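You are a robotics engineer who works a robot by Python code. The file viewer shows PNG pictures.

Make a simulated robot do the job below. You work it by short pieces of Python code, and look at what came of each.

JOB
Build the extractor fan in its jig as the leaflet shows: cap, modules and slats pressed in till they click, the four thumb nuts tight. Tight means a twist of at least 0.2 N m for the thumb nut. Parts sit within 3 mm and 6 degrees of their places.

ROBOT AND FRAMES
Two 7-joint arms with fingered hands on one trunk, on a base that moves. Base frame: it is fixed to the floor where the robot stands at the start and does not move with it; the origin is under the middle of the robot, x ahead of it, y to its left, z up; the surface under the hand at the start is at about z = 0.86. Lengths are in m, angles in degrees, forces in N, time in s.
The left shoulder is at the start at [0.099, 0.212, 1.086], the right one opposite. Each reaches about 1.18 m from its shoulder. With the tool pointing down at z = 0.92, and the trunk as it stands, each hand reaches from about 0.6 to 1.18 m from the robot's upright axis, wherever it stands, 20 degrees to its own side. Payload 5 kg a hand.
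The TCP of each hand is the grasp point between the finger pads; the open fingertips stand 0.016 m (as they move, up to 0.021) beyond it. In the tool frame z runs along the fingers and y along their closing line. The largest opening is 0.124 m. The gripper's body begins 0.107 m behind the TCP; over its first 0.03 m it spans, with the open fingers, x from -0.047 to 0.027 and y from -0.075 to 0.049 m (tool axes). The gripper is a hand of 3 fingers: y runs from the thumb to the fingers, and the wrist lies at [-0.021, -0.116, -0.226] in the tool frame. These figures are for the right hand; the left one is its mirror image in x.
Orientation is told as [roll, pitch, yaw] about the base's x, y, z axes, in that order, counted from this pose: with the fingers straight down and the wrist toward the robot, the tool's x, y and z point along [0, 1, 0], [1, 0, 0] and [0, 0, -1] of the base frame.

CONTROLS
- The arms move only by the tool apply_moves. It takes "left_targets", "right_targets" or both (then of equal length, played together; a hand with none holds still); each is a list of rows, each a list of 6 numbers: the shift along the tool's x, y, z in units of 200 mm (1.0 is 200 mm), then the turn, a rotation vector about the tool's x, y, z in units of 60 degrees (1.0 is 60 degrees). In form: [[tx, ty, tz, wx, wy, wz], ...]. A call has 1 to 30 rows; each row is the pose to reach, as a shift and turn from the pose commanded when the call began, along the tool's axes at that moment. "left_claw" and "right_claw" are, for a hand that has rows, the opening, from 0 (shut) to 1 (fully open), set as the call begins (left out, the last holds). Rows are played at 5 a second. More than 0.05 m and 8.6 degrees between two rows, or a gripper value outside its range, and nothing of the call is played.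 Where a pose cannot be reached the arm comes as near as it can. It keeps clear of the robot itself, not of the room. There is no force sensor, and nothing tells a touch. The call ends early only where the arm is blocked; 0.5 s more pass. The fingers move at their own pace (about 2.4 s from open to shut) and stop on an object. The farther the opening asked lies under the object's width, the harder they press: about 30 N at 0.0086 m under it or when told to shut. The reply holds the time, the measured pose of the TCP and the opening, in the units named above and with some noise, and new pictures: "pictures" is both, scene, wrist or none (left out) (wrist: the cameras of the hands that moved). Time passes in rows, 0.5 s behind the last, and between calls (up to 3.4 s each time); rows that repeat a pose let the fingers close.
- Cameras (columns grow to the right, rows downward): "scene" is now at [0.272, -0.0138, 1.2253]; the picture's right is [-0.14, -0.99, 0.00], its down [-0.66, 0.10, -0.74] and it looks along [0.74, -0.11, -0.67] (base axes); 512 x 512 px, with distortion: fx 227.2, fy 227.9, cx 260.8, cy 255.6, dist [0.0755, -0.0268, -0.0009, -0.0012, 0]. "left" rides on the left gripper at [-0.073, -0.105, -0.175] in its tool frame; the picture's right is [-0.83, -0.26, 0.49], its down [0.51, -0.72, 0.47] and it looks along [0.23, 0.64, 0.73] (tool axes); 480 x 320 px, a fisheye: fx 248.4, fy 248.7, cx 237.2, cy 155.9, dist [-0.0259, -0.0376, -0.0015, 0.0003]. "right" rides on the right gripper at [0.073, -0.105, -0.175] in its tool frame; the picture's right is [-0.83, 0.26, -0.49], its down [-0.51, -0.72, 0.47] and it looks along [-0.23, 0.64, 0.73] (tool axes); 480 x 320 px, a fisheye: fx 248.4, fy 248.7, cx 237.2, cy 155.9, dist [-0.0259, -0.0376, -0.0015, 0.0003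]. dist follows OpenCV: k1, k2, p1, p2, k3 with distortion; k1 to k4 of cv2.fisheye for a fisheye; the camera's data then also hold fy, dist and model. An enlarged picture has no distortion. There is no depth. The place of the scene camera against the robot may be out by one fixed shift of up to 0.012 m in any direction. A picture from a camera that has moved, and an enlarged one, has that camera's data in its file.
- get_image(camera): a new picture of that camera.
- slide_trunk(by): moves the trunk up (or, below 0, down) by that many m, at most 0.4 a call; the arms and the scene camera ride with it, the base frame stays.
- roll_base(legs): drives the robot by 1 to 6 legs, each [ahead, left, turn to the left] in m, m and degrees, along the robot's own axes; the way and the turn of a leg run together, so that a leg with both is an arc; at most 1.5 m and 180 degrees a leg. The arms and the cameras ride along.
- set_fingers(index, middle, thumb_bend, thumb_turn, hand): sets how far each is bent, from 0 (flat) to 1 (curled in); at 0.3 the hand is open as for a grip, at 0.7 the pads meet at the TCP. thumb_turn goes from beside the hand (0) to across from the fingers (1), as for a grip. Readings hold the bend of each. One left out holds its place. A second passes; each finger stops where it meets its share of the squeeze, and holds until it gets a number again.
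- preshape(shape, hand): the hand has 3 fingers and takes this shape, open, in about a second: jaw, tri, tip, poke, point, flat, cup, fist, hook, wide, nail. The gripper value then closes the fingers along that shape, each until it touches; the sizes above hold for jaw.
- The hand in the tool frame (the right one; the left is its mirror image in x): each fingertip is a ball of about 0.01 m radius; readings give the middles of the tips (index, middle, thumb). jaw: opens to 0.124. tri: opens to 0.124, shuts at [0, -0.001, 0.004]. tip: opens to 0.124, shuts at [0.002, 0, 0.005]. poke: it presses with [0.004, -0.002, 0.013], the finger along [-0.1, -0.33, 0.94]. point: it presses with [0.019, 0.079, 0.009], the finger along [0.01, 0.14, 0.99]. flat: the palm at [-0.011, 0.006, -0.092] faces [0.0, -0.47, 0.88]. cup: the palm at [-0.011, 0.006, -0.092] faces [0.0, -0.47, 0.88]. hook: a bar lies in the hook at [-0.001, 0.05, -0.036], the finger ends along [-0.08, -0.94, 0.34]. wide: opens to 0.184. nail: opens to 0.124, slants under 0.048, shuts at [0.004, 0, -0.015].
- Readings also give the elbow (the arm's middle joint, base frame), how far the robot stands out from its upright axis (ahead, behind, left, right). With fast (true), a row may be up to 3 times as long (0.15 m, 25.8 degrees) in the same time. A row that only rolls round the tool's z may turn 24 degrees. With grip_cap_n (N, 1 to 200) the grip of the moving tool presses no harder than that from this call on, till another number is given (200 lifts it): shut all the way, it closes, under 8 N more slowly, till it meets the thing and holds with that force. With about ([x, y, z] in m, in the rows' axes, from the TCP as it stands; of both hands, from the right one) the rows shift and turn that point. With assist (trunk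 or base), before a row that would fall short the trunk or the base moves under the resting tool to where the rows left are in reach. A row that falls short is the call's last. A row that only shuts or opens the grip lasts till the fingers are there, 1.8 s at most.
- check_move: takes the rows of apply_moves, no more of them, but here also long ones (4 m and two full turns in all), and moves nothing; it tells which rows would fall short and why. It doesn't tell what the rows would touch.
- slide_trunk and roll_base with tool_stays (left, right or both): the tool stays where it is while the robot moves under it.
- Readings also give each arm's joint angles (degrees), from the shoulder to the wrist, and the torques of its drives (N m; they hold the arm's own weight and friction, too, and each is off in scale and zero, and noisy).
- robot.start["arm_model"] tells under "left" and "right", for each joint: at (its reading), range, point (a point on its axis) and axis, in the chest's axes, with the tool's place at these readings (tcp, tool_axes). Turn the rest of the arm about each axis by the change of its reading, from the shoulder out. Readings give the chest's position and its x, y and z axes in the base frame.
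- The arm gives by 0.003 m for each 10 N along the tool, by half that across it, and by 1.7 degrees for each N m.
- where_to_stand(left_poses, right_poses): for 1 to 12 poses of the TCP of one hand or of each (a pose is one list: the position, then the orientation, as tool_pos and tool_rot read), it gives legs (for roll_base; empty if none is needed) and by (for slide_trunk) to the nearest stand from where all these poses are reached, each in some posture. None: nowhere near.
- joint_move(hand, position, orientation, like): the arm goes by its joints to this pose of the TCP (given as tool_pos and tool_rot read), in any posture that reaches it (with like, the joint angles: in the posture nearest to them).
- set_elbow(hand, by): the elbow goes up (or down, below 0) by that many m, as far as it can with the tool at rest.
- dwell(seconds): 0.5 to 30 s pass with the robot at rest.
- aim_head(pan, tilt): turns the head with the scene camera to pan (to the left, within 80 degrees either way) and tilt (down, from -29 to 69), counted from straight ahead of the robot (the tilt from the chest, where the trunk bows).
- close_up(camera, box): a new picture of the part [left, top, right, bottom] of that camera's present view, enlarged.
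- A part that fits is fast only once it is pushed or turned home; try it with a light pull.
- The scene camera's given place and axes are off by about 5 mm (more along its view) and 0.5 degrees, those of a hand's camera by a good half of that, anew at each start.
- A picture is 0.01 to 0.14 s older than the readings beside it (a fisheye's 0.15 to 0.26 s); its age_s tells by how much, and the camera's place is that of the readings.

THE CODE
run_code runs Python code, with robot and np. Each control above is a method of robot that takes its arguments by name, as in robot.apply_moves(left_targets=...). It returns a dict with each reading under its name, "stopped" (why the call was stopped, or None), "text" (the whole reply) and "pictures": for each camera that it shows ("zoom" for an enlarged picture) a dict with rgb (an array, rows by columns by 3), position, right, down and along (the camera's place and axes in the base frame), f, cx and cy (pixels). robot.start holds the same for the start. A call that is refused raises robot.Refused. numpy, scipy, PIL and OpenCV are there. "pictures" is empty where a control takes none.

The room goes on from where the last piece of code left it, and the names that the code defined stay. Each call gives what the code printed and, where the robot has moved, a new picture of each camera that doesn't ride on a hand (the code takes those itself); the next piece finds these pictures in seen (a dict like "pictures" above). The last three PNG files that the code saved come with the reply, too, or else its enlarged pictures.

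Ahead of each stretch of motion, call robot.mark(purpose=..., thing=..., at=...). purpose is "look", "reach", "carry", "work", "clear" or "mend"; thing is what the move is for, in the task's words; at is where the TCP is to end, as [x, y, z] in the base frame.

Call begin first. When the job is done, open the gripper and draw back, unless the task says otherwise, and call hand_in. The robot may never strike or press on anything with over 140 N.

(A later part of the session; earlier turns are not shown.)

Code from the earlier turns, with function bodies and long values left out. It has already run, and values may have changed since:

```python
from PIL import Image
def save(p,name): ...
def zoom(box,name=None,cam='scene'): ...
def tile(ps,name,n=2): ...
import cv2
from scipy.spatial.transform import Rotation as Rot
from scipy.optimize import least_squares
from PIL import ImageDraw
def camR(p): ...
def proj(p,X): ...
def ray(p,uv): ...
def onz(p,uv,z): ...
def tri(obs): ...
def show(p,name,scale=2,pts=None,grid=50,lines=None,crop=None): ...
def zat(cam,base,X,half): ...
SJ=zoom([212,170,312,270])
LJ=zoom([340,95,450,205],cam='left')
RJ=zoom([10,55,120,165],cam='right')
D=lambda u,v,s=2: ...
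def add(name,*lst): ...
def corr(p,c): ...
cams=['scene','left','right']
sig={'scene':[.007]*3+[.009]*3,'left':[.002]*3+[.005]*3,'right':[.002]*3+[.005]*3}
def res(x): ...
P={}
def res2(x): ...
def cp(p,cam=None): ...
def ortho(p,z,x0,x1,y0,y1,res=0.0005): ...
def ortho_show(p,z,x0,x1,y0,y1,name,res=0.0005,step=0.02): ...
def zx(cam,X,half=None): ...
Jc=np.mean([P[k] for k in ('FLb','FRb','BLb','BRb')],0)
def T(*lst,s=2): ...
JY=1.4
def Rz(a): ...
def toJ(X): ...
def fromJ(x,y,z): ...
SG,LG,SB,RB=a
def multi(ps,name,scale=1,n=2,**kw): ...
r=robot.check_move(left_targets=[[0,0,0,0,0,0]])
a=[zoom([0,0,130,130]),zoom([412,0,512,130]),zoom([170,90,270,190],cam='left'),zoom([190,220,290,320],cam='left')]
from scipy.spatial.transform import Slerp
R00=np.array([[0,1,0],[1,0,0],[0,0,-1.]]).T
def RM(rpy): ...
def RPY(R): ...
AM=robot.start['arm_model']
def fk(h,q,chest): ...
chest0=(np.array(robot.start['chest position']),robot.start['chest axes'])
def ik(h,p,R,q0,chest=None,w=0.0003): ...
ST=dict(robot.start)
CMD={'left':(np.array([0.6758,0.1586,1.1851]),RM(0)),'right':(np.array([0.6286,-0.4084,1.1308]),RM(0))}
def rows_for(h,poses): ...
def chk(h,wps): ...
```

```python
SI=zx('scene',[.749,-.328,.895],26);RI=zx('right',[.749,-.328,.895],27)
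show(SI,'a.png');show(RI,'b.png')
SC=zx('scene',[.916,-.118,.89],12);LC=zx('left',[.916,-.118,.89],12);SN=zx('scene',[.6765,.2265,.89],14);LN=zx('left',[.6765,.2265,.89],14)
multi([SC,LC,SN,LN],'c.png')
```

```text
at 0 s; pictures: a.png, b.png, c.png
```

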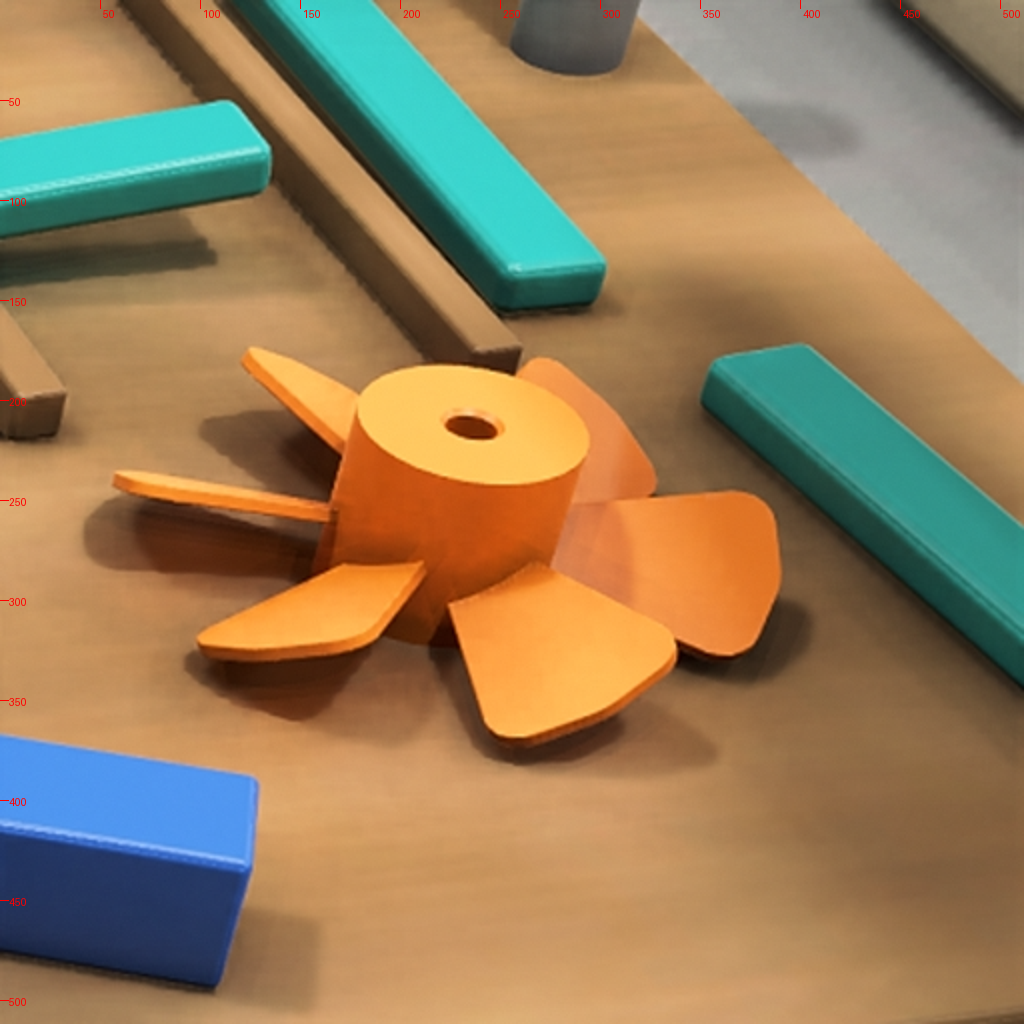

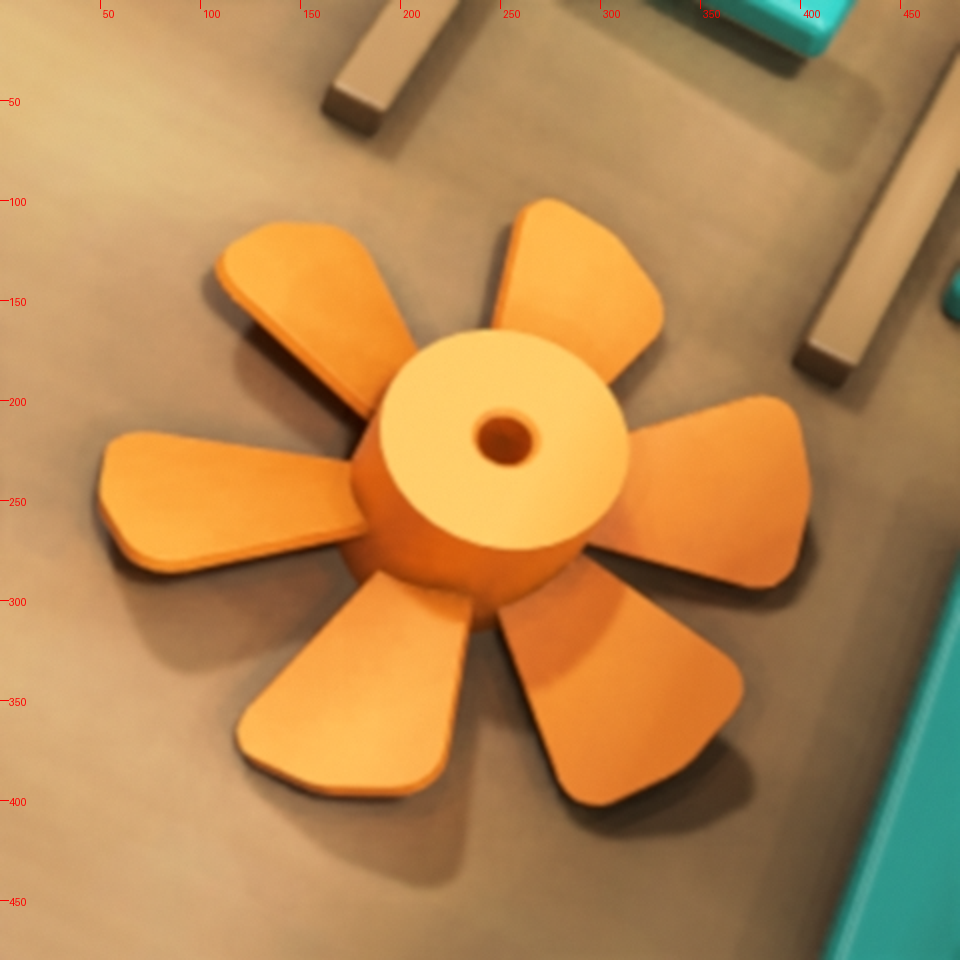

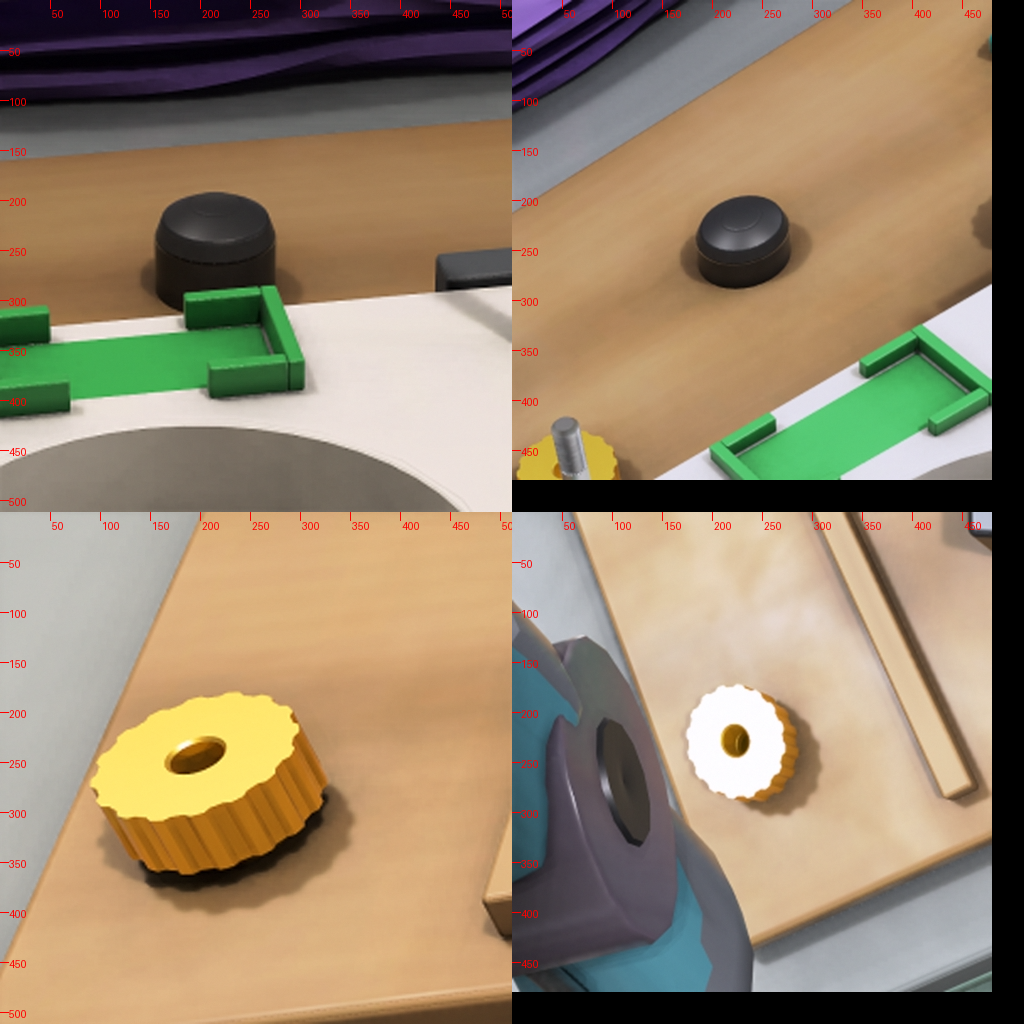

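```python
def circ(c,r,ax=(0,0,1),n=48):
    ax=np.array(ax,float);ax/=np.linalg.norm(ax); u=np.cross(ax,[0,1,0.01]);u/=np.linalg.norm(u);v=np.cross(ax,u)
    t=np.linspace(0,2*np.pi,n+1); return np.array(c)+r*(np.outer(np.cos(t),u)+np.outer(np.sin(t),v))
ZB=0.8815
print(T((SI,(473,425)),(RI,(506,438))))
for l in ([(SI,(252,349)),(RI,(548,200))],[(SI,(120,473)),(RI,(217,268))],[(SI,(424,563)),(RI,(365,527))],[(SI,(676,648)),(RI,(425,790))],[(SI,(539,563)),(RI,(472,600))],[(SI,(449,604)),(RI,(380,572))],[(SI,(762,497)),(RI,(742,680))]):
    X,e=T(*l); d=X-P['imp']; print(X,e,np.hypot(*d[:2]).round(4),np.degrees(np.arctan2(d[1],d[0])).round(0))
c=P['imp']; ims=[]
ims.append(show(cp(SI),None,1,lines=[circ(c,.015),circ([*c[:2],ZB],.015),circ(c,.0035)]))
c=P['cap']; ims.append(show(cp(SC),None,1,lines=[circ([*c[:2],.8925],.011),circ([*c[:2],ZB],.011),circ([*c[:2],.8965],.01)]))
c=P['nutFL']; ims.append(show(cp(SN),None,1,lines=[circ(c,.013),circ([*c[:2],.8835],.013),circ(c,.0035)]))
c=P['spR3']; SP=zx('scene',c-[0,0,.02],18); ims.append(show(cp(SP),None,1,lines=[circ(c,.009),circ([*c[:2],ZB],.009),circ(c,.0035)]))
def mont(ims,name,n=2):
    w=max(i.size[0] for i in ims);h=max(i.size[1] for i in ims)
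    W=Image.new('RGB',(w*min(n,len(ims)),h*((len(ims)+n-1)//n)))
    for i,im in enumerate(ims): W.paste(im,((i%n)*w,(i//n)*h))
    W.save(name)
mont(ims,'a.png')
```

```text
(array([ 0.7487, -0.3279,  0.9063]), array([0., 0.]))
[ 0.7883 -0.3163  0.8957] [0. 0.] 0.0411 16.0
[ 0.758  -0.2866  0.8956] [2. 2.] 0.0423 77.0
[ 0.7363 -0.3191  0.8935] [0.2 0.2] 0.0153 145.0
[ 0.7094 -0.3409  0.8956] [0.7 0.7] 0.0416 -162.0
[ 0.7346 -0.3344  0.8931] [0.2 0.2] 0.0157 -155.0
[ 0.7348 -0.3234  0.8877] [0.1 0.1] 0.0147 162.0
[ 0.7403 -0.3676  0.8965] [0. 0.] 0.0406 -102.0
at 0 s; pictures: a.png
```

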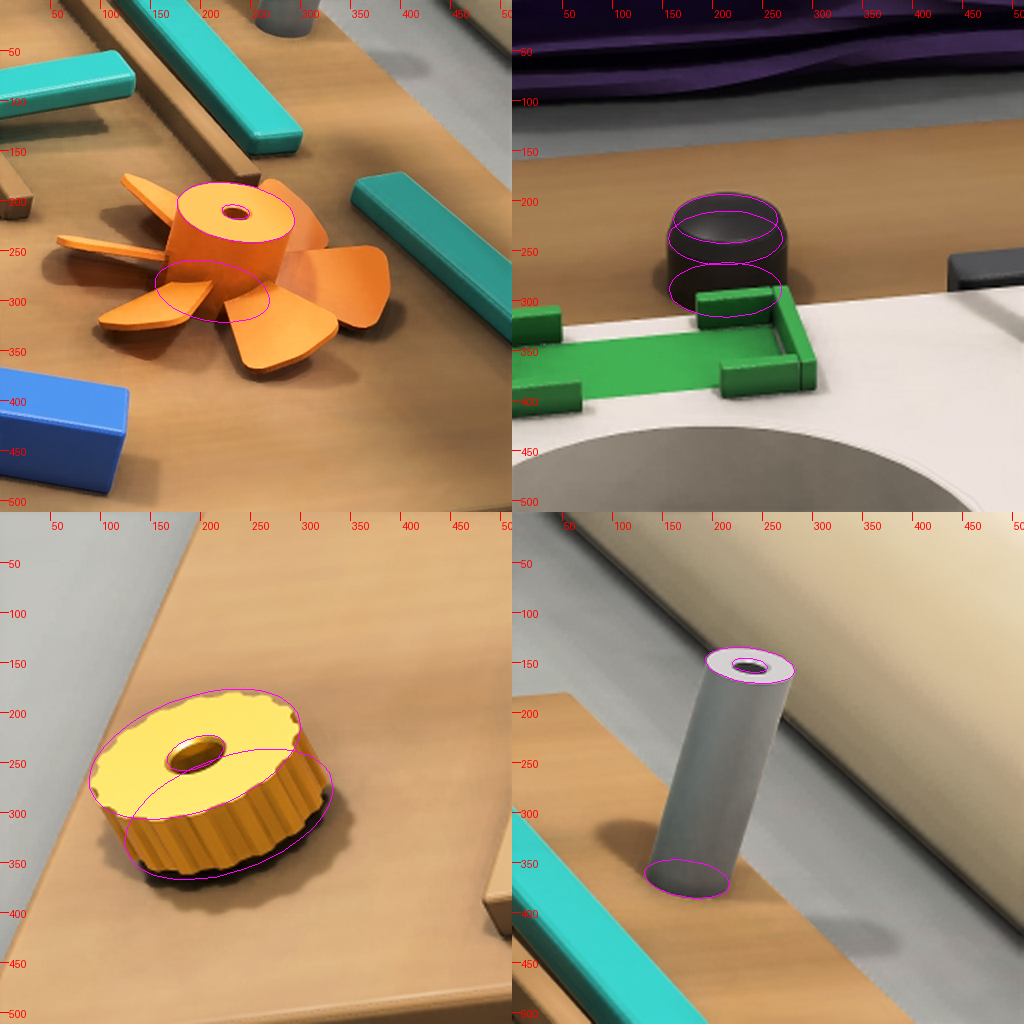

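```python
def plan(h,wps,v=0.035,w=7.0,blend=0.04,acc=0.012,vend=None,start=None):
    """wps: list of (pos, orient[, vmax]); returns poses, one per row, with blended corners and eased ends"""
    p0,R0_=start or CMD[h]
    Ps=[p0]+[np.array(x[0],float) for x in wps]; Rs=[R0_]+[RM(x[1]) for x in wps]
    vs=[x[2] if len(x)>2 else v for x in wps]
    n=len(Ps)-1; L=[np.linalg.norm(Ps[i+1]-Ps[i]) for i in range(n)]
    sl=Slerp(np.arange(n+1),Rot.from_matrix(np.array(Rs)))
    lin=lambda u:np.array([np.interp(u,np.arange(n+1),[p[k] for p in Ps]) for k in range(3)]).T
    u=np.linspace(0,n,n*300+1); pts=lin(u)
    for i in range(1,n):
        if L[i-1]<1e-6 or L[i]<1e-6: continue
        b=min(blend,0.5*L[i-1],0.5*L[i]); ua=i-b/L[i-1]; ub=i+b/L[i]
        if b<=0: continue
        m=(u>ua)&(u<ub); t=np.where(u[m]<i,0.5*(u[m]-ua)/(i-ua),0.5+0.5*(u[m]-i)/(ub-i))[:,None]
        pts[m]=(1-t)**2*lin(ua)+2*t*(1-t)*Ps[i]+t**2*lin(ub)
    Rr=sl(u); dl=np.linalg.norm(np.diff(pts,axis=0),axis=1); da=np.degrees((Rr[:-1].inv()*Rr[1:]).magnitude())
    ds=np.maximum(np.maximum(dl,da/w*v),1e-9); vm=np.array([vs[min(int(x),n-1)] for x in u])
    vm=np.minimum(vm,v); V=vm.copy(); V[0]=min(V[0],acc*0.5); V[-1]=min(V[-1],vend or acc*0.4)
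    for i in range(len(ds)): V[i+1]=min(V[i+1],np.sqrt(V[i]**2+2*acc*ds[i]))
    for i in range(len(ds)-1,-1,-1): V[i]=min(V[i],np.sqrt(V[i+1]**2+2*acc*ds[i]))
    t=np.r_[0,np.cumsum(ds/((V[1:]+V[:-1])/2))]; N=max(1,int(np.ceil(t[-1])))
    uu=np.interp(np.arange(1,N+1)*t[-1]/N,t,u)
    return [(np.array([np.interp(x,u,pts[:,k]) for k in range(3)]),sl(min(x,n)).as_matrix()) for x in uu]
LOG=[]
def rep(r,hs):
    for h in hs:
        p,R=CMD[h]; mp=np.array(r[h+'_tool_pos']); mR=RM(r[h+'_tool_rot'])
        print(h,'pos',mp,'rot',r[h+'_tool_rot'],'err mm',((mp-p)*1000).round(1),'deg',np.degrees(Rot.from_matrix(mR@R.T).as_rotvec()).round(1),'w',r[h+'_width'],'tips',r[h+'_fingertips'])
        print('   q',r[h+'_joint angles'],'tq',r[h+'_joint torques'])
    print('t',r['clock'],'stopped',r['stopped'],'chest',r['chest position'])
def play(left=None,right=None,lc=None,rc=None,quiet=False,hold=0,**kw):
    global ST
    d={k:list(v) for k,v in (('left',left),('right',right)) if v}
    N=max(len(v) for v in d.values())+hold
    for h in d: d[h]+= [d[h][-1]]*(N-len(d[h]))
    i=0
    while i<N:
        n=min(30,N-i); a=dict(kw)
        for h in d:
            a[h+'_targets']=rows_for(h,d[h][i:i+n]); c={'left':lc,'right':rc}[h]
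            if c is not None and i==0: a[h+'_claw']=float(np.clip(c,0,1))
        r=robot.apply_moves(**a); ST=r
        for h in d: CMD[h]=d[h][i+n-1]
        LOG.append(({h:CMD[h] for h in d},{k:v for k,v in r.items() if k!='pictures'}))
        if r['stopped'] or 'short' in r['text']:
            print('!!',r['text']); break
        i+=n
    if not quiet: rep(r,d)
    return r
def go(h,wps,claw=None,hold=0,quiet=False,cap=None,**kw):
    a={h:plan(h,wps,**kw),('lc' if h=='left' else 'rc'):claw}
    if cap: a['grip_cap_n']=cap
    return play(hold=hold,quiet=quiet,**a)
def grip(h,claw,cap=None,n=1,quiet=False):
    a={h:[CMD[h]]*n,('lc' if h=='left' else 'rc'):claw}
    if cap: a['grip_cap_n']=cap
    return play(quiet=quiet,**a)
W=lambda w:w/0.124
def tcp_for(X,R,off): return np.array(X,float)-RM(R)@np.array(off,float)
mot=np.array([0.7007,0.1268,0.9097])
pl=tcp_for([*mot[:2],0.985],-25.8,[0.004,0,0]); pr=tcp_for([0.7487,-0.3279,0.985],6,[-0.004,0,0])
print(chk('left',[(pl,-25.8)]),chk('right',[(pr,6)]))
robot.mark(purpose='reach',thing='motor',at=list(pl))
r=robot.preshape(shape='tri',hand='right'); print(r['right_fingertips'],r['right_bend'])
r=play(left=plan('left',[(pl,-25.8)]),right=plan('right',[(pr,6)]),lc=W(0.052),rc=W(0.046))
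```

```text
every row is in reach
left fingertips at the last pose, as now bent (base frame): [[0.759, 0.083, 0.981], [0.769, 0.106, 0.98], [0.634, 0.153, 0.983]] every row is in reach
right fingertips at the last pose, as now bent (base frame): [[0.817, -0.308, 0.981], [0.821, -0.333, 0.98], [0.676, -0.332, 0.983]]
[[0.0122, 0.072, 0.0038], [-0.0114, 0.0718, 0.005], [-0.0003, -0.0723, 0.0032]] [0.3, 0.3, 0.3, 0.97]
left pos [0.6969 0.1233 0.9876] rot [0.0, 0.0, -25.9] err mm [-2.1  0.1  2.6] deg [ 0.   0.  -0.1] w 0.0512 tips [[-0.0076, 0.0362, 0.0057], [0.0149, 0.0352, 0.0048], [0.0008, -0.037, 0.0045]]
   q [112.3, 49.4, -56.1, 120.6, 69.5, -86.4, 39.0] tq [32.24, 6.17, 12.52, 1.62, -0.65, 0.87, 0.67]
right pos [ 0.7503 -0.3252  0.983 ] rot [-0.2, 0.2, 6.0] err mm [ 2.  -1.3 -2. ] deg [-0.2  0.2  0. ] w 0.0454 tips [[0.0125, 0.0315, 0.0051], [-0.0116, 0.0319, 0.0049], [-0.0002, -0.0329, 0.0035]]
   q [96.9, 57.7, -36.0, 112.6, -117.3, 92.1, -146.6] tq [29.36, 12.5, 14.13, 2.63, -0.46, -1.0, 0.29]
t 3.0 stopped None chest [0.0836, 0.0002, 1.0989]
at 3 s; pictures: scene
```

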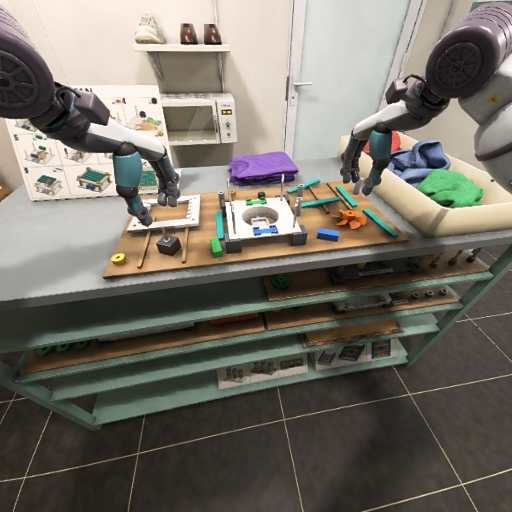

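```python
for i in range(4):
    r=robot.get_image(camera='left'); p=r['pictures']['left']; print(p['position'],p['along'],p['age_s'])
print(r['text'],list(r.keys()))
for i in range(3):
    r=robot.get_image(camera='scene'); p=r['pictures']['scene']; print(p['position'],p['along'])
Lh=robot.get_image(camera='left')['pictures']['left'];Rh=robot.get_image(camera='right')['pictures']['right']
multi([Lh,Rh],'a.png',scale=2,n=1,grid=0)
for h in('left','right'):
    print(robot.check_move(**{h+'_targets':[[0,0,0,0,0,0]]})['text'])
    p,R=CMD[h]; print(p+np.array(ST[h+'_fingertips'])@R.T)
    a,b,_=fk(h,ST[h+'_joint angles'],(np.array(ST['chest position']),ST['chest axes'])); print('fk',a,RPY(b))
print(ST['text'])
```

```text
[0.5693 0.1037 1.1627] [ 0.6779 -0.0679 -0.732 ] 0.172
[0.5693 0.1037 1.1627] [ 0.6779 -0.0679 -0.732 ] 0.172
[0.5693 0.1037 1.1627] [ 0.6779 -0.0679 -0.732 ] 0.172
[0.5693 0.1037 1.1627] [ 0.6779 -0.0679 -0.732 ] 0.172
taken ['stopped', 'text', 'taken', 'pictures']
[ 0.2721 -0.0139  1.2264] [ 0.7355 -0.1075 -0.669 ]
[ 0.2721 -0.0139  1.2264] [ 0.7355 -0.1075 -0.669 ]
[ 0.2721 -0.0139  1.2264] [ 0.7355 -0.1075 -0.669 ]
every row is in reach
left fingertips at the last pose, as now bent (base frame): [[0.728, 0.099, 0.98], [0.737, 0.12, 0.98], [0.666, 0.138, 0.981]]
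[[0.7282 0.1006 0.9793]
 [0.7371 0.1213 0.9802]
 [0.666  0.14   0.9805]]
fk [0.6982 0.1241 0.9872] [  0.0431   0.0448 -25.7266]
every row is in reach
right fingertips at the last pose, as now bent (base frame): [[0.778, -0.309, 0.98], [0.781, -0.333, 0.98], [0.715, -0.328, 0.982]]
[[ 0.7783 -0.3082  0.9799]
 [ 0.7812 -0.3321  0.9801]
 [ 0.7156 -0.3276  0.9815]]
fk [ 0.7506 -0.3246  0.9841] [-0.1679  0.1443  5.8664]
clock: 3.0
left_tool_pos: [0.6969, 0.1233, 0.9876]
left_tool_rot: [0.0, 0.0, -25.9]
left_width: 0.0512
left_shape: jaw
left_bend: [0.53, 0.54, 0.54, 1.0]
left_fingertips: [[-0.0076, 0.0362, 0.0057], [0.0149, 0.0352, 0.0048], [0.0008, -0.037, 0.0045]]
left_joint angles: [112.3, 49.4, -56.1, 120.6, 69.5, -86.4, 39.0]
left_joint torques: [32.24, 6.17, 12.52, 1.62, -0.65, 0.87, 0.67]
left_elbow: [0.4286, 0.5522, 1.0295]
right_tool_pos: [0.7503, -0.3252, 0.983]
right_tool_rot: [-0.2, 0.2, 6.0]
right_width: 0.0454
right_shape: tri
right_bend: [0.55, 0.56, 0.55, 1.0]
right_fingertips: [[0.0125, 0.0315, 0.0051], [-0.0116, 0.0319, 0.0049], [-0.0002, -0.0329, 0.0035]]
right_joint angles: [96.9, 57.7, -36.0, 112.6, -117.3, 92.1, -146.6]
right_joint torques: [29.36, 12.5, 14.13, 2.63, -0.46, -1.0, 0.29]
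right_elbow: [0.3511, -0.6064, 0.9782]
left joints allow a turn about the tool's z of: [200.0, -140.0]
right joints allow a turn about the tool's z of: [320.0, -20.0]
trunk travel left (down, up): [-0.275, 0.288]
robot x, y, heading: [-0.0008, -0.0012, 0.2]
stands out: [0.831, 0.297, 0.646, 0.702]
chest position: [0.0836, 0.0002, 1.0989]
chest axes: [[0.8078, 0.0, -0.5895], [0.0001, 1.0, 0.0001], [0.5895, -0.0001, 0.8078]]
head pan, tilt: [-8.3, 42.0]
at 3 s; pictures: scene, a.png
```

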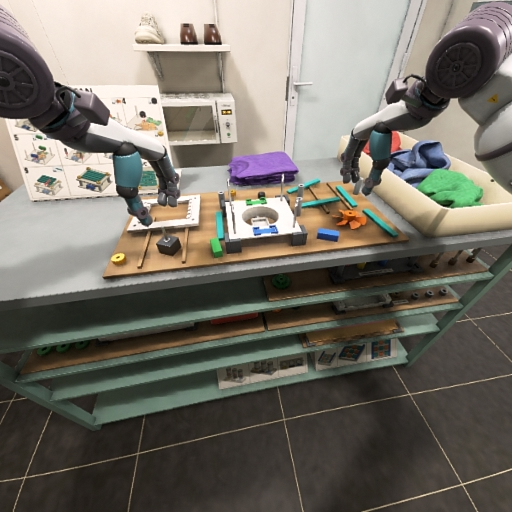

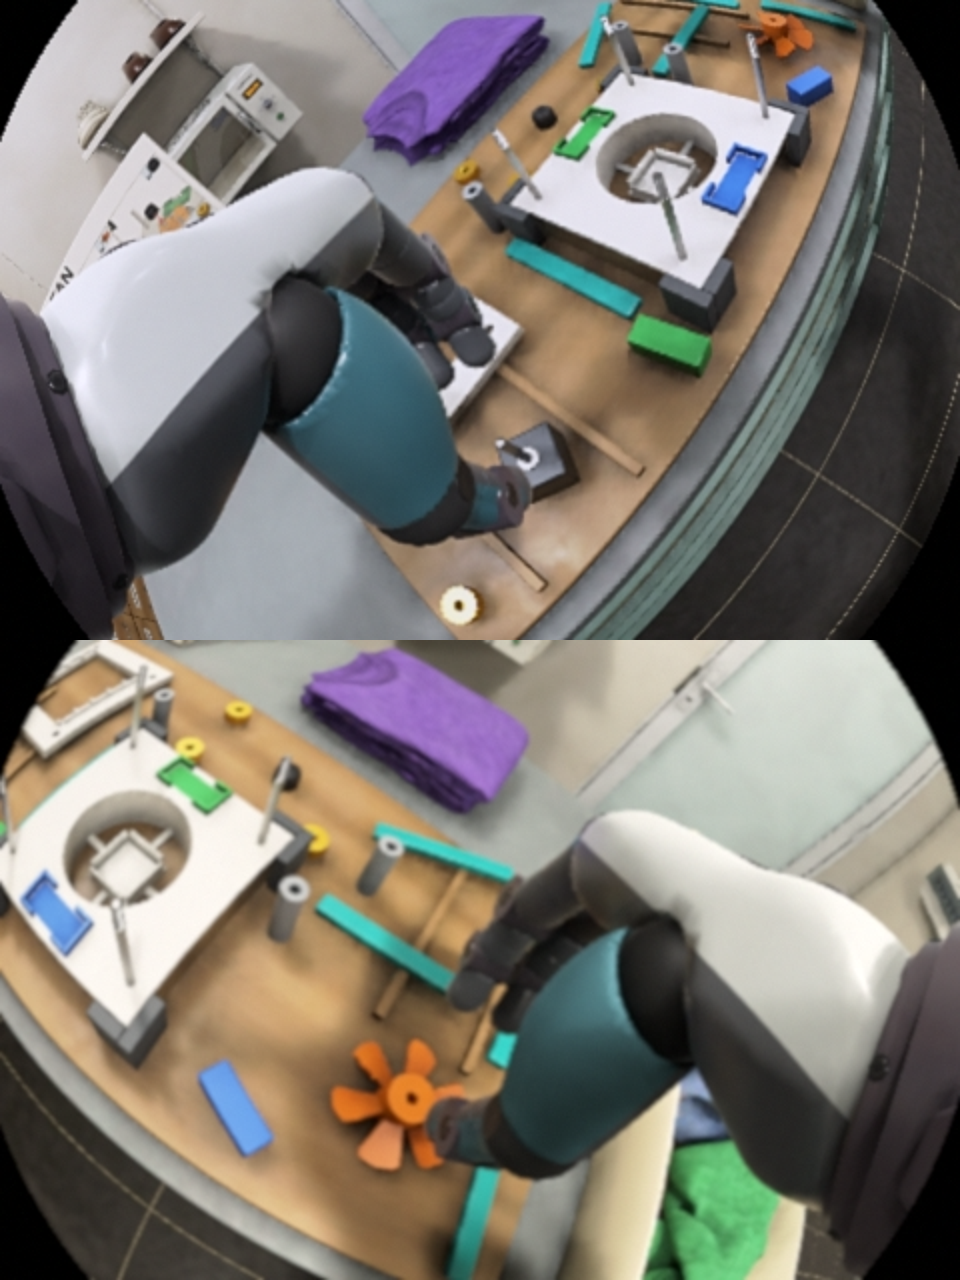

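```python
from scipy.ndimage import gaussian_filter1d, map_coordinates
def seg(a,b,out,step=0.004,trim=0.002,pol=0):
    a=np.array(a,float);b=np.array(b,float);L=np.linalg.norm(b-a);t=(b-a)/L
    s=np.linspace(trim,L-trim,max(2,int(L/step))); n=len(s)
    return np.c_[a+np.outer(s,t),np.tile(t,(n,1)),np.tile(out,(n,1)),np.full(n,pol)]
def ring(c,r,ax=(0,0,1),n=40,pol=0,part=None,cam=None):
    ax=np.array(ax,float);ax=ax/np.linalg.norm(ax); c=np.array(c,float)
    ref=np.array([1,0,0.]) if cam is None else np.array(cam)-c
    u=ref-ax*(ref@ax);u/=np.linalg.norm(u);v=np.cross(ax,u)
    a=np.linspace(-np.pi,np.pi,n,endpoint=False)
    if part=='near': a=a[np.abs(a)<1.35]
    if part=='far': a=a[np.abs(a)>1.8]
    o=np.outer(np.cos(a),u)+np.outer(np.sin(a),v); t=np.cross(ax,o)
    return np.c_[c+r*o,t,o,np.full(len(a),pol)]
def sil(a,b,r,cam,step=0.003,pol=0):
    a=np.array(a,float);b=np.array(b,float);t=(b-a)/np.linalg.norm(b-a)
    w=np.array(cam)-a; w=w-t*(w@t); d=np.linalg.norm(w); w/=d; s=np.cross(t,w); k=r/d
    out=[]
    for sg in(1,-1):
        o=sg*s*np.sqrt(1-k*k)+w*k; out.append(seg(a+r*o,b+r*o,o,step,0.0005,pol))
    return np.vstack(out)
def find_edges(p,E,rng_mm,thr=5.):
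    """E rows: point, tangent, outward, polarity(+1: brighter inside). returns found pixel, normal, weight, mm per px"""
    im=p['rgb'].astype(np.float32); H,Wd=im.shape[:2]
    q=proj(p,E[:,:3]); t=proj(p,E[:,:3]+E[:,3:6]*1e-4)-q; t/=np.linalg.norm(t,axis=1)[:,None]+1e-12
    n=np.c_[t[:,1],-t[:,0]]; o=proj(p,E[:,:3]+E[:,6:9]*1e-4)-q; n*=np.where((n*o).sum(1)<0,-1,1)[:,None]
    dep=(E[:,:3]-p['position'])@np.array(p['along']); dist=np.linalg.norm(E[:,:3]-p['position'],axis=1)
    vd=(E[:,:3]-p['position'])/dist[:,None]; pn=np.cross(vd,E[:,3:6]); pn/=np.linalg.norm(pn,axis=1)[:,None]+1e-12
    mmpx=0.1/np.maximum(np.abs(((proj(p,E[:,:3]+pn*1e-4)-q)*n).sum(1)),1e-6)
    Rr=max(3,int(np.ceil(rng_mm/np.median(mmpx))))+3; s=np.arange(-Rr,Rr+.01,.5)
    prof=0
    for dt in(-2,-1,0,1,2):
        xy=q[:,None,:]+s[None,:,None]*n[:,None,:]+dt*t[:,None,:]
        prof=prof+cv2.remap(im,xy[...,0].astype(np.float32),xy[...,1].astype(np.float32),cv2.INTER_LINEAR,borderMode=cv2.BORDER_REPLICATE)/5
    g=gaussian_filter1d(prof,2.0,axis=1,order=1)*2; mag=np.linalg.norm(g,axis=2)/1.732
    pol=E[:,9][:,None]; mag=np.where(pol*(-g.sum(2))<0,0,mag)
    pk=np.zeros_like(mag,bool); pk[:,1:-1]=(mag[:,1:-1]>=mag[:,:-2])&(mag[:,1:-1]>mag[:,2:])
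    sc=np.where(pk,np.sqrt(np.minimum(mag,30)),0)*np.exp(-.5*(s[None]*mmpx[:,None]/(rng_mm*.7))**2)*(np.abs(s[None]*mmpx[:,None])<max(rng_mm,1.2*np.median(mmpx)))*(mag>thr)
    k=sc.argmax(1); i=np.arange(len(k)); k=np.clip(k,1,len(s)-2)
    a,b,c=mag[i,k-1],mag[i,k],mag[i,k+1]; off=s[k]+.5*np.clip(.5*(a-c)/np.minimum(a-2*b+c,-1e-6),-1,1)
    ok=(sc.max(1)>0)&(dep>0.02)&(q[:,0]>4)&(q[:,0]<Wd-5)&(q[:,1]>4)&(q[:,1]<H-5)
    return q+off[:,None]*n,n,ok*1.0,mmpx
def efit(views,model,x0,sig,rngs=(3,2,1.2,0.8),fs=0.25,thr=5.):
    """model(x,i)->(camera dict, edge rows)"""
    x0=np.array(x0,float); x=x0.copy(); sig=np.array(sig,float)
    for rg in rngs:
        Fd=[find_edges(*model(x,i),rg,thr) for i in range(len(views))]
        def f(y,each=False):
            x=x0+y*sig; r=[]
            for i,(u,n,w,m) in enumerate(Fd):
                p,E=model(x,i); r.append((((proj(p,E[:,:3])-u)*n).sum(1)*m)[w>0])
            if each: return r
            r=np.concatenate(r); c=max(fs,rg/4)
            return np.r_[np.sign(r)*np.sqrt(np.log1p((r/c)**2))*c/fs*0.6,y]
        s=least_squares(f,(x-x0)/sig,max_nfev=25); x=x0+s.x*sig
    r=f(s.x,True)
    info=[(int((np.abs(a)<0.4).sum()),len(Fd[i][2]),float(np.median(np.abs(a)).round(2)) if len(a) else None) for i,a in enumerate(r)]
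    try: sd=np.sqrt(np.diag(np.linalg.inv(s.jac.T@s.jac)))*sig
    except: sd=None
    return x,info,sd
ZP=0.9146; ZS=0.9877; BORE=0.0465
STUD={k:fromJ(sx*0.0632,sy*0.0702,ZS) for k,(sx,sy) in {'FL':(-1,1),'FR':(-1,-1),'BL':(1,1),'BR':(1,-1)}.items()}
def Jv(x,y,z=0): return Rz(JY)@np.array([x,y,z],float)
JM={'plate':True,'bore':True,'seats':True,'studs':(ZP+.002,ZS-.002)}
def jig_edges(cam,bore=None,hw=0.0838):
    E=[]; cam=np.array(cam)
    for sx,sy in((1,0),(-1,0),(0,1),(0,-1)):
        o=Jv(sx,sy); c=fromJ(sx*hw,sy*hw,ZP); t=Jv(-sy,sx)
        if sx==0: E.append(seg(c-t*.055,c+t*.055,o,pol=1))
        else:
            E.append(seg(c-t*.055,c-t*.032,o,pol=1)); E.append(seg(c+t*.032,c+t*.055,o,pol=1))
    if JM['bore']: E.append(ring(fromJ(0,0,ZP),bore or BORE,n=60,pol=-1))
    if JM['studs']:
        for k,X in STUD.items(): E.append(sil([*X[:2],JM['studs'][0]],[*X[:2],JM['studs'][1]],0.003,cam,step=.004))
    return np.vstack(E)
def dcorr(p,c,pivot):
    """small rigid move of the camera in the world, about a pivot"""
    R=Rot.from_rotvec(c[3:]).as_matrix(); q=dict(p); q['position']=pivot+R@(np.array(p['position'])-pivot)+c[:3]
    for k in('right','down','along'): q[k]=R@np.array(p[k])
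    return q
def register(p,edges=None,sig=(.002,.002,.002,.004,.004,.004),rngs=(4,3,2,1.2,0.8),quiet=False,pivot=None):
    p0=cp(p); E=(edges or jig_edges)(p0['position']); pivot=Jc if pivot is None else pivot
    x,info,sd=efit([p],lambda x,i:(dcorr(p0,x,pivot),E),np.zeros(6),sig,rngs)
    q=dcorr(p0,x,pivot); q['reg']=x
    if not quiet: print('reg',p['cam'],(x[:3]*1000).round(1),np.degrees(x[3:]).round(2),info,(sd[:3]*1000).round(2))
    return q
def overlay(p,E,scale=1,**kw):
    im=show(p,None,scale,**kw); d=ImageDraw.Draw(im); x0,y0=(kw.get('crop') or (0,0))[:2]
    for u,v in proj(p,E[:,:3]):
        X=(u-x0+.5)*scale-.5;Y=(v-y0+.5)*scale-.5; d.rectangle([X-.5,Y-.5,X+.5,Y+.5],fill=(255,0,255))
    return im
def zbox(cam,pts,pad=4,minhalf=20):
    base=robot.get_image(camera=cam)['pictures'][cam]; uv=proj(cp(base,cam),pts); h,w=base['rgb'].shape[:2]
    uv=np.clip(uv,0,[w,h]); c=(uv.min(0)+uv.max(0))/2; half=min(max(minhalf,(uv.max(0)-uv.min(0)).max()/2+pad),min(h,w)/2)
    l=max(0,min(w-2*half,c[0]-half)); t=max(0,min(h-2*half,c[1]-half))
    p=zoom([l,t,l+2*half,t+2*half],cam=cam); p['cam']=cam; return p
JPTS=np.array([fromJ(a*.085,b*.085,z) for a in(1,-1) for b in(1,-1) for z in(ZP,ZS)])
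# model sizes from the first three views
V=[cp(p) for p in (SJ,LJ,RJ)]
x,info,sd=efit(V,lambda x,i:(V[i],jig_edges(V[i]['position'],x[0],x[1])),[.0465,.0838],[.002,.001]); print(x,info,sd); BORE=x[0]
for p in (SJ,LJ,RJ): register(p)
v=[zbox(c,JPTS) for c in('scene','left','right')]; vr=[register(p) for p in v]
mont([overlay(p,jig_edges(p['position'])) for p in vr],'a.png')
```

```text
[0.0471 0.084 ] [(192, 270, 0.2), (252, 270, 0.14), (179, 270, 0.23)] [0. 0.]
reg scene [-0.2  0.   0.7] [0.04 0.16 0.1 ] [(240, 270, 0.13)] [0.28 0.06 0.19]
reg left [ 0.  -0.2 -0. ] [0.17 0.12 0.06] [(241, 270, 0.11)] [0.14 0.13 0.36]
reg right [0.2 0.  0.5] [-0.38  0.15  0.15] [(202, 270, 0.19)] [0.19 0.21 0.36]
reg scene [-0.1  0.   0.5] [0.05 0.18 0.09] [(242, 270, 0.13)] [0.27 0.05 0.18]
reg left [ 0.8 -2.8  3.6] [ 0.34  0.23 -0.05] [(236, 270, 0.13)] [0.15 0.15 0.23]
reg right [-2.7  1.6  1.1] [-0.38  0.11  0.12] [(182, 270, 0.21)] [0.13 0.18 0.33]
at 3 s; pictures: a.png
```

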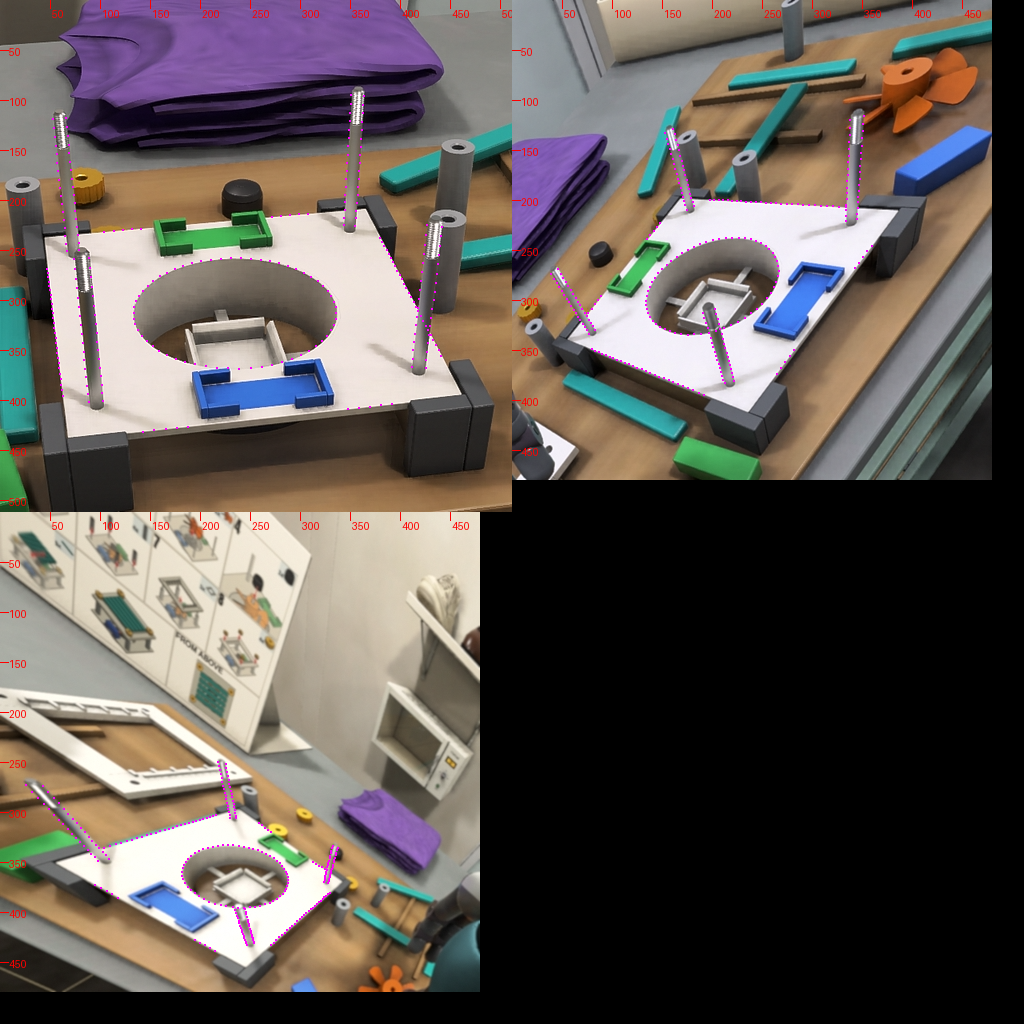

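```python
r=robot.dwell(seconds=0.5); ST=r; rep(r,['left','right'])
v=[zbox(c,JPTS) for c in('scene','left','right')]; vr=[register(p) for p in v]
for p in v: print(p['position'],p['along'])
```

```text
left pos [0.6964 0.1232 0.9872] rot [0.0, 0.0, -25.6] err mm [-2.6  0.   2.2] deg [0.  0.  0.2] w 0.0512 tips [[-0.0076, 0.0362, 0.0057], [0.0149, 0.0352, 0.0048], [0.0004, -0.0363, 0.0039]]
   q [112.3, 49.4, -56.2, 120.7, 69.4, -86.4, 39.2] tq [33.05, 5.86, 12.78, 1.22, -0.55, 0.77, 0.67]
right pos [ 0.75   -0.325   0.9831] rot [-0.2, 0.1, 6.0] err mm [ 1.7 -1.1 -1.9] deg [-0.2  0.1  0. ] w 0.0461 tips [[0.0128, 0.033, 0.0054], [-0.0116, 0.0329, 0.0053], [0.0001, -0.0334, 0.0039]]
   q [96.8, 57.8, -36.0, 112.7, -117.3, 92.0, -146.6] tq [28.96, 12.23, 14.22, 1.78, -0.37, -0.86, 0.35]
t 3.5 stopped None chest [0.0834, 0.0003, 1.0989]
reg scene [-0.2  0.   0.6] [0.05 0.16 0.09] [(242, 270, 0.13)] [0.27 0.05 0.18]
reg left [ 1.9 -2.8  4.1] [ 0.3   0.19 -0.01] [(239, 270, 0.12)] [0.15 0.15 0.22]
reg right [-1.9  0.3  3. ] [-0.32  0.05  0.14] [(180, 270, 0.2)] [0.13 0.18 0.33]
[ 0.2718 -0.0138  1.2265] [ 0.7357 -0.1075 -0.6688]
[0.5688 0.1036 1.1623] [ 0.6781 -0.0678 -0.7318]
[ 0.6378 -0.2609  1.159 ] [ 0.6598 -0.1682 -0.7323]
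at 3 s; pictures: scene, 092_zoom.png, 094_zoom.png, 096_zoom.png
```

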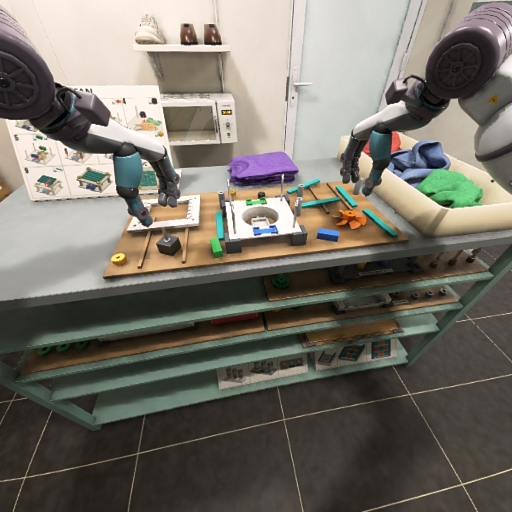

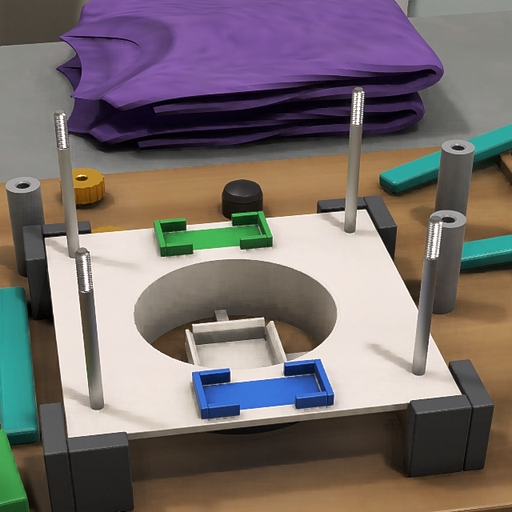

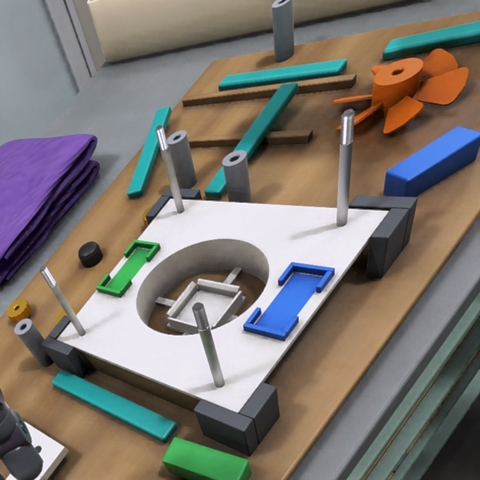

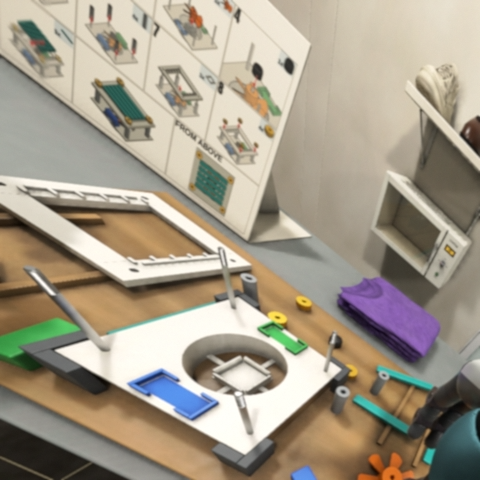

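```python
SHOTS=[]
def keep(q,raw,st=None):
    SHOTS.append(dict(cam=raw['cam'],raw={k:np.array(raw[k]) for k in('position','right','down','along')},reg={k:np.array(q[k]) for k in('position','right','down','along')}))
for p in (SJ,LJ,RJ): keep(register(p,quiet=True),p)
for q,p in zip(vr,v): keep(q,p)
def tips(h,st=None):
    st=st or ST; return np.array(st[h+'_tool_pos'])+np.array(st[h+'_fingertips'])@RM(st[h+'_tool_rot']).T
def like(p,q):
    """give picture p the camera place of the registered picture q (same moment)"""
    o=dict(p)
    for k in('position','right','down','along'): o[k]=q[k]
    return o
def ball(c,r,cam):
    d=np.array(c)-cam; return circ(c,r,d)
ims=[];TV={}
for h,j in(('left',1),('right',2)):
    tp=tips(h)
    for cam,q in(('scene',vr[0]),(h,vr[j])):
        z=zbox(cam,tp,pad=14 if cam=='scene' else 22); TV[h,cam]=z
        z=like(z,q) if cam=='scene' else cp(z)
        ims.append(show(z,None,1,pts=tp,lines=[ball(t,.01,z['position']) for t in tp]))
mont(ims,'a.png')
```

```text
at 3 s; pictures: a.png
```

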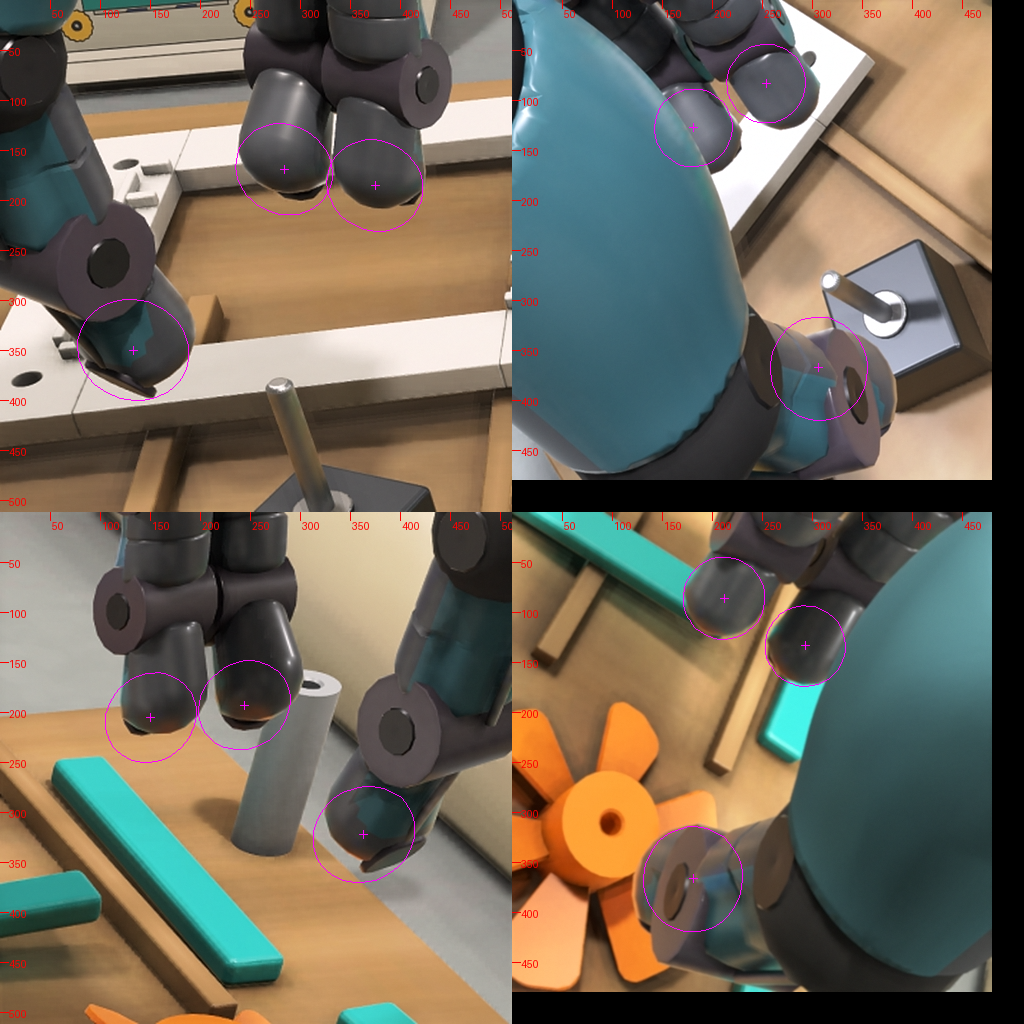

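```python
TIPOBS=[]
tl=tips('left');tr=tips('right')
TIPOBS+= [(TV['left','scene'],(378,164),tl[0]),(TV['left','scene'],(284,147),tl[1]),(TV['left','left'],(268,89),tl[0]),(TV['left','left'],(190,133),tl[1]),
 (TV['right','scene'],(162,180),tr[0]),(TV['right','scene'],(256,168),tr[1]),(TV['right','right'],(212,86),tr[0]),(TV['right','right'],(292,133),tr[1])]
def solve_cal(fixscale=False):
    def f(x,each=False):
        C={c:x[6*i:6*i+6] for i,c in enumerate(cams)}; t=x[18:21]; Rw=Rot.from_rotvec(x[21:24]).as_matrix(); sc=1+x[24]
        r=[C[c]/sig[c] for c in cams]+[t/.01,x[21:24]/[.001,.001,.01],[x[24]/(1e-5 if fixscale else .01)]]; E=[]
        toB=lambda X:Jc+t+sc*(Rw@(X-Jc))
        for s_ in SHOTS:
            a=corr(s_['raw'],C[s_['cam']]); b=s_['reg']; Ra=camR(a); Rb=camR(b)@Rw.T
            # where the jig's middle lies in the camera, both ways; and the turn
            d=Ra@(toB(Jc)-a['position'])-sc*(camR(b)@(Jc-b['position'])); w=Rot.from_matrix(Ra.T@Rb).as_rotvec()
            dist=np.linalg.norm(Jc-b['position']); r+=[d/(.0005+.0015*dist),w/.0025]; E.append((s_['cam'],(d*1000).round(1),np.degrees(w).round(2)))
        for p,uv,X in TIPOBS:
            o,d=ray(corr(p,C[p['cam']]),uv); e=np.cross(X-o,d); r.append(e/.0008); E.append(('tip',p['cam'],round(np.linalg.norm(e)*1000,1)))
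        return E if each else np.concatenate(r)
    s_=least_squares(f,np.zeros(25),x_scale=.001,loss='soft_l1'); return s_.x,f(s_.x,True),np.sqrt(np.diag(np.linalg.inv(s_.jac.T@s_.jac)))
x,E,sd=solve_cal(); print(x[:18].reshape(3,6),x[18:],sd[18:],sep='\n')
for e in E: print(e)
```

```text
[[ 0.0045  0.0015 -0.0006  0.0065 -0.0015 -0.0074]
 [-0.0019 -0.0014  0.0037  0.0041 -0.0002 -0.0023]
 [-0.0009 -0.0008  0.0011  0.0013 -0.0096  0.0042]]
[ 0.0043  0.0011 -0.0083  0.0003 -0.0003 -0.0024  0.012 ]
[0.0015 0.0006 0.0016 0.001  0.001  0.0026 0.0031]
('scene', array([-0. , -0.1, -1. ]), array([0.02, 0.  , 0.  ]))
('left', array([0.9, 0.6, 0.9]), array([ 0.03,  0.04, -0.03]))
('right', array([ 0.1, -0.5,  0.8]), array([ 0.08, -0.05, -0.02]))
('scene', array([-0. , -0.1, -0.9]), array([0.01, 0.  , 0.01]))
('left', array([-0.1, -0.5, -0.1]), array([-0.06, -0.14,  0.03]))
('right', array([-0.3, -0.1, -0.1]), array([ 0.02,  0.02, -0.01]))
('tip', 'scene', np.float64(0.2))
('tip', 'scene', np.float64(0.6))
('tip', 'left', np.float64(0.9))
('tip', 'left', np.float64(0.2))
('tip', 'scene', np.float64(0.4))
('tip', 'scene', np.float64(0.4))
('tip', 'right', np.float64(0.2))
('tip', 'right', np.float64(0.3))
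at 3 s; pictures: none, as the robot has not moved
```

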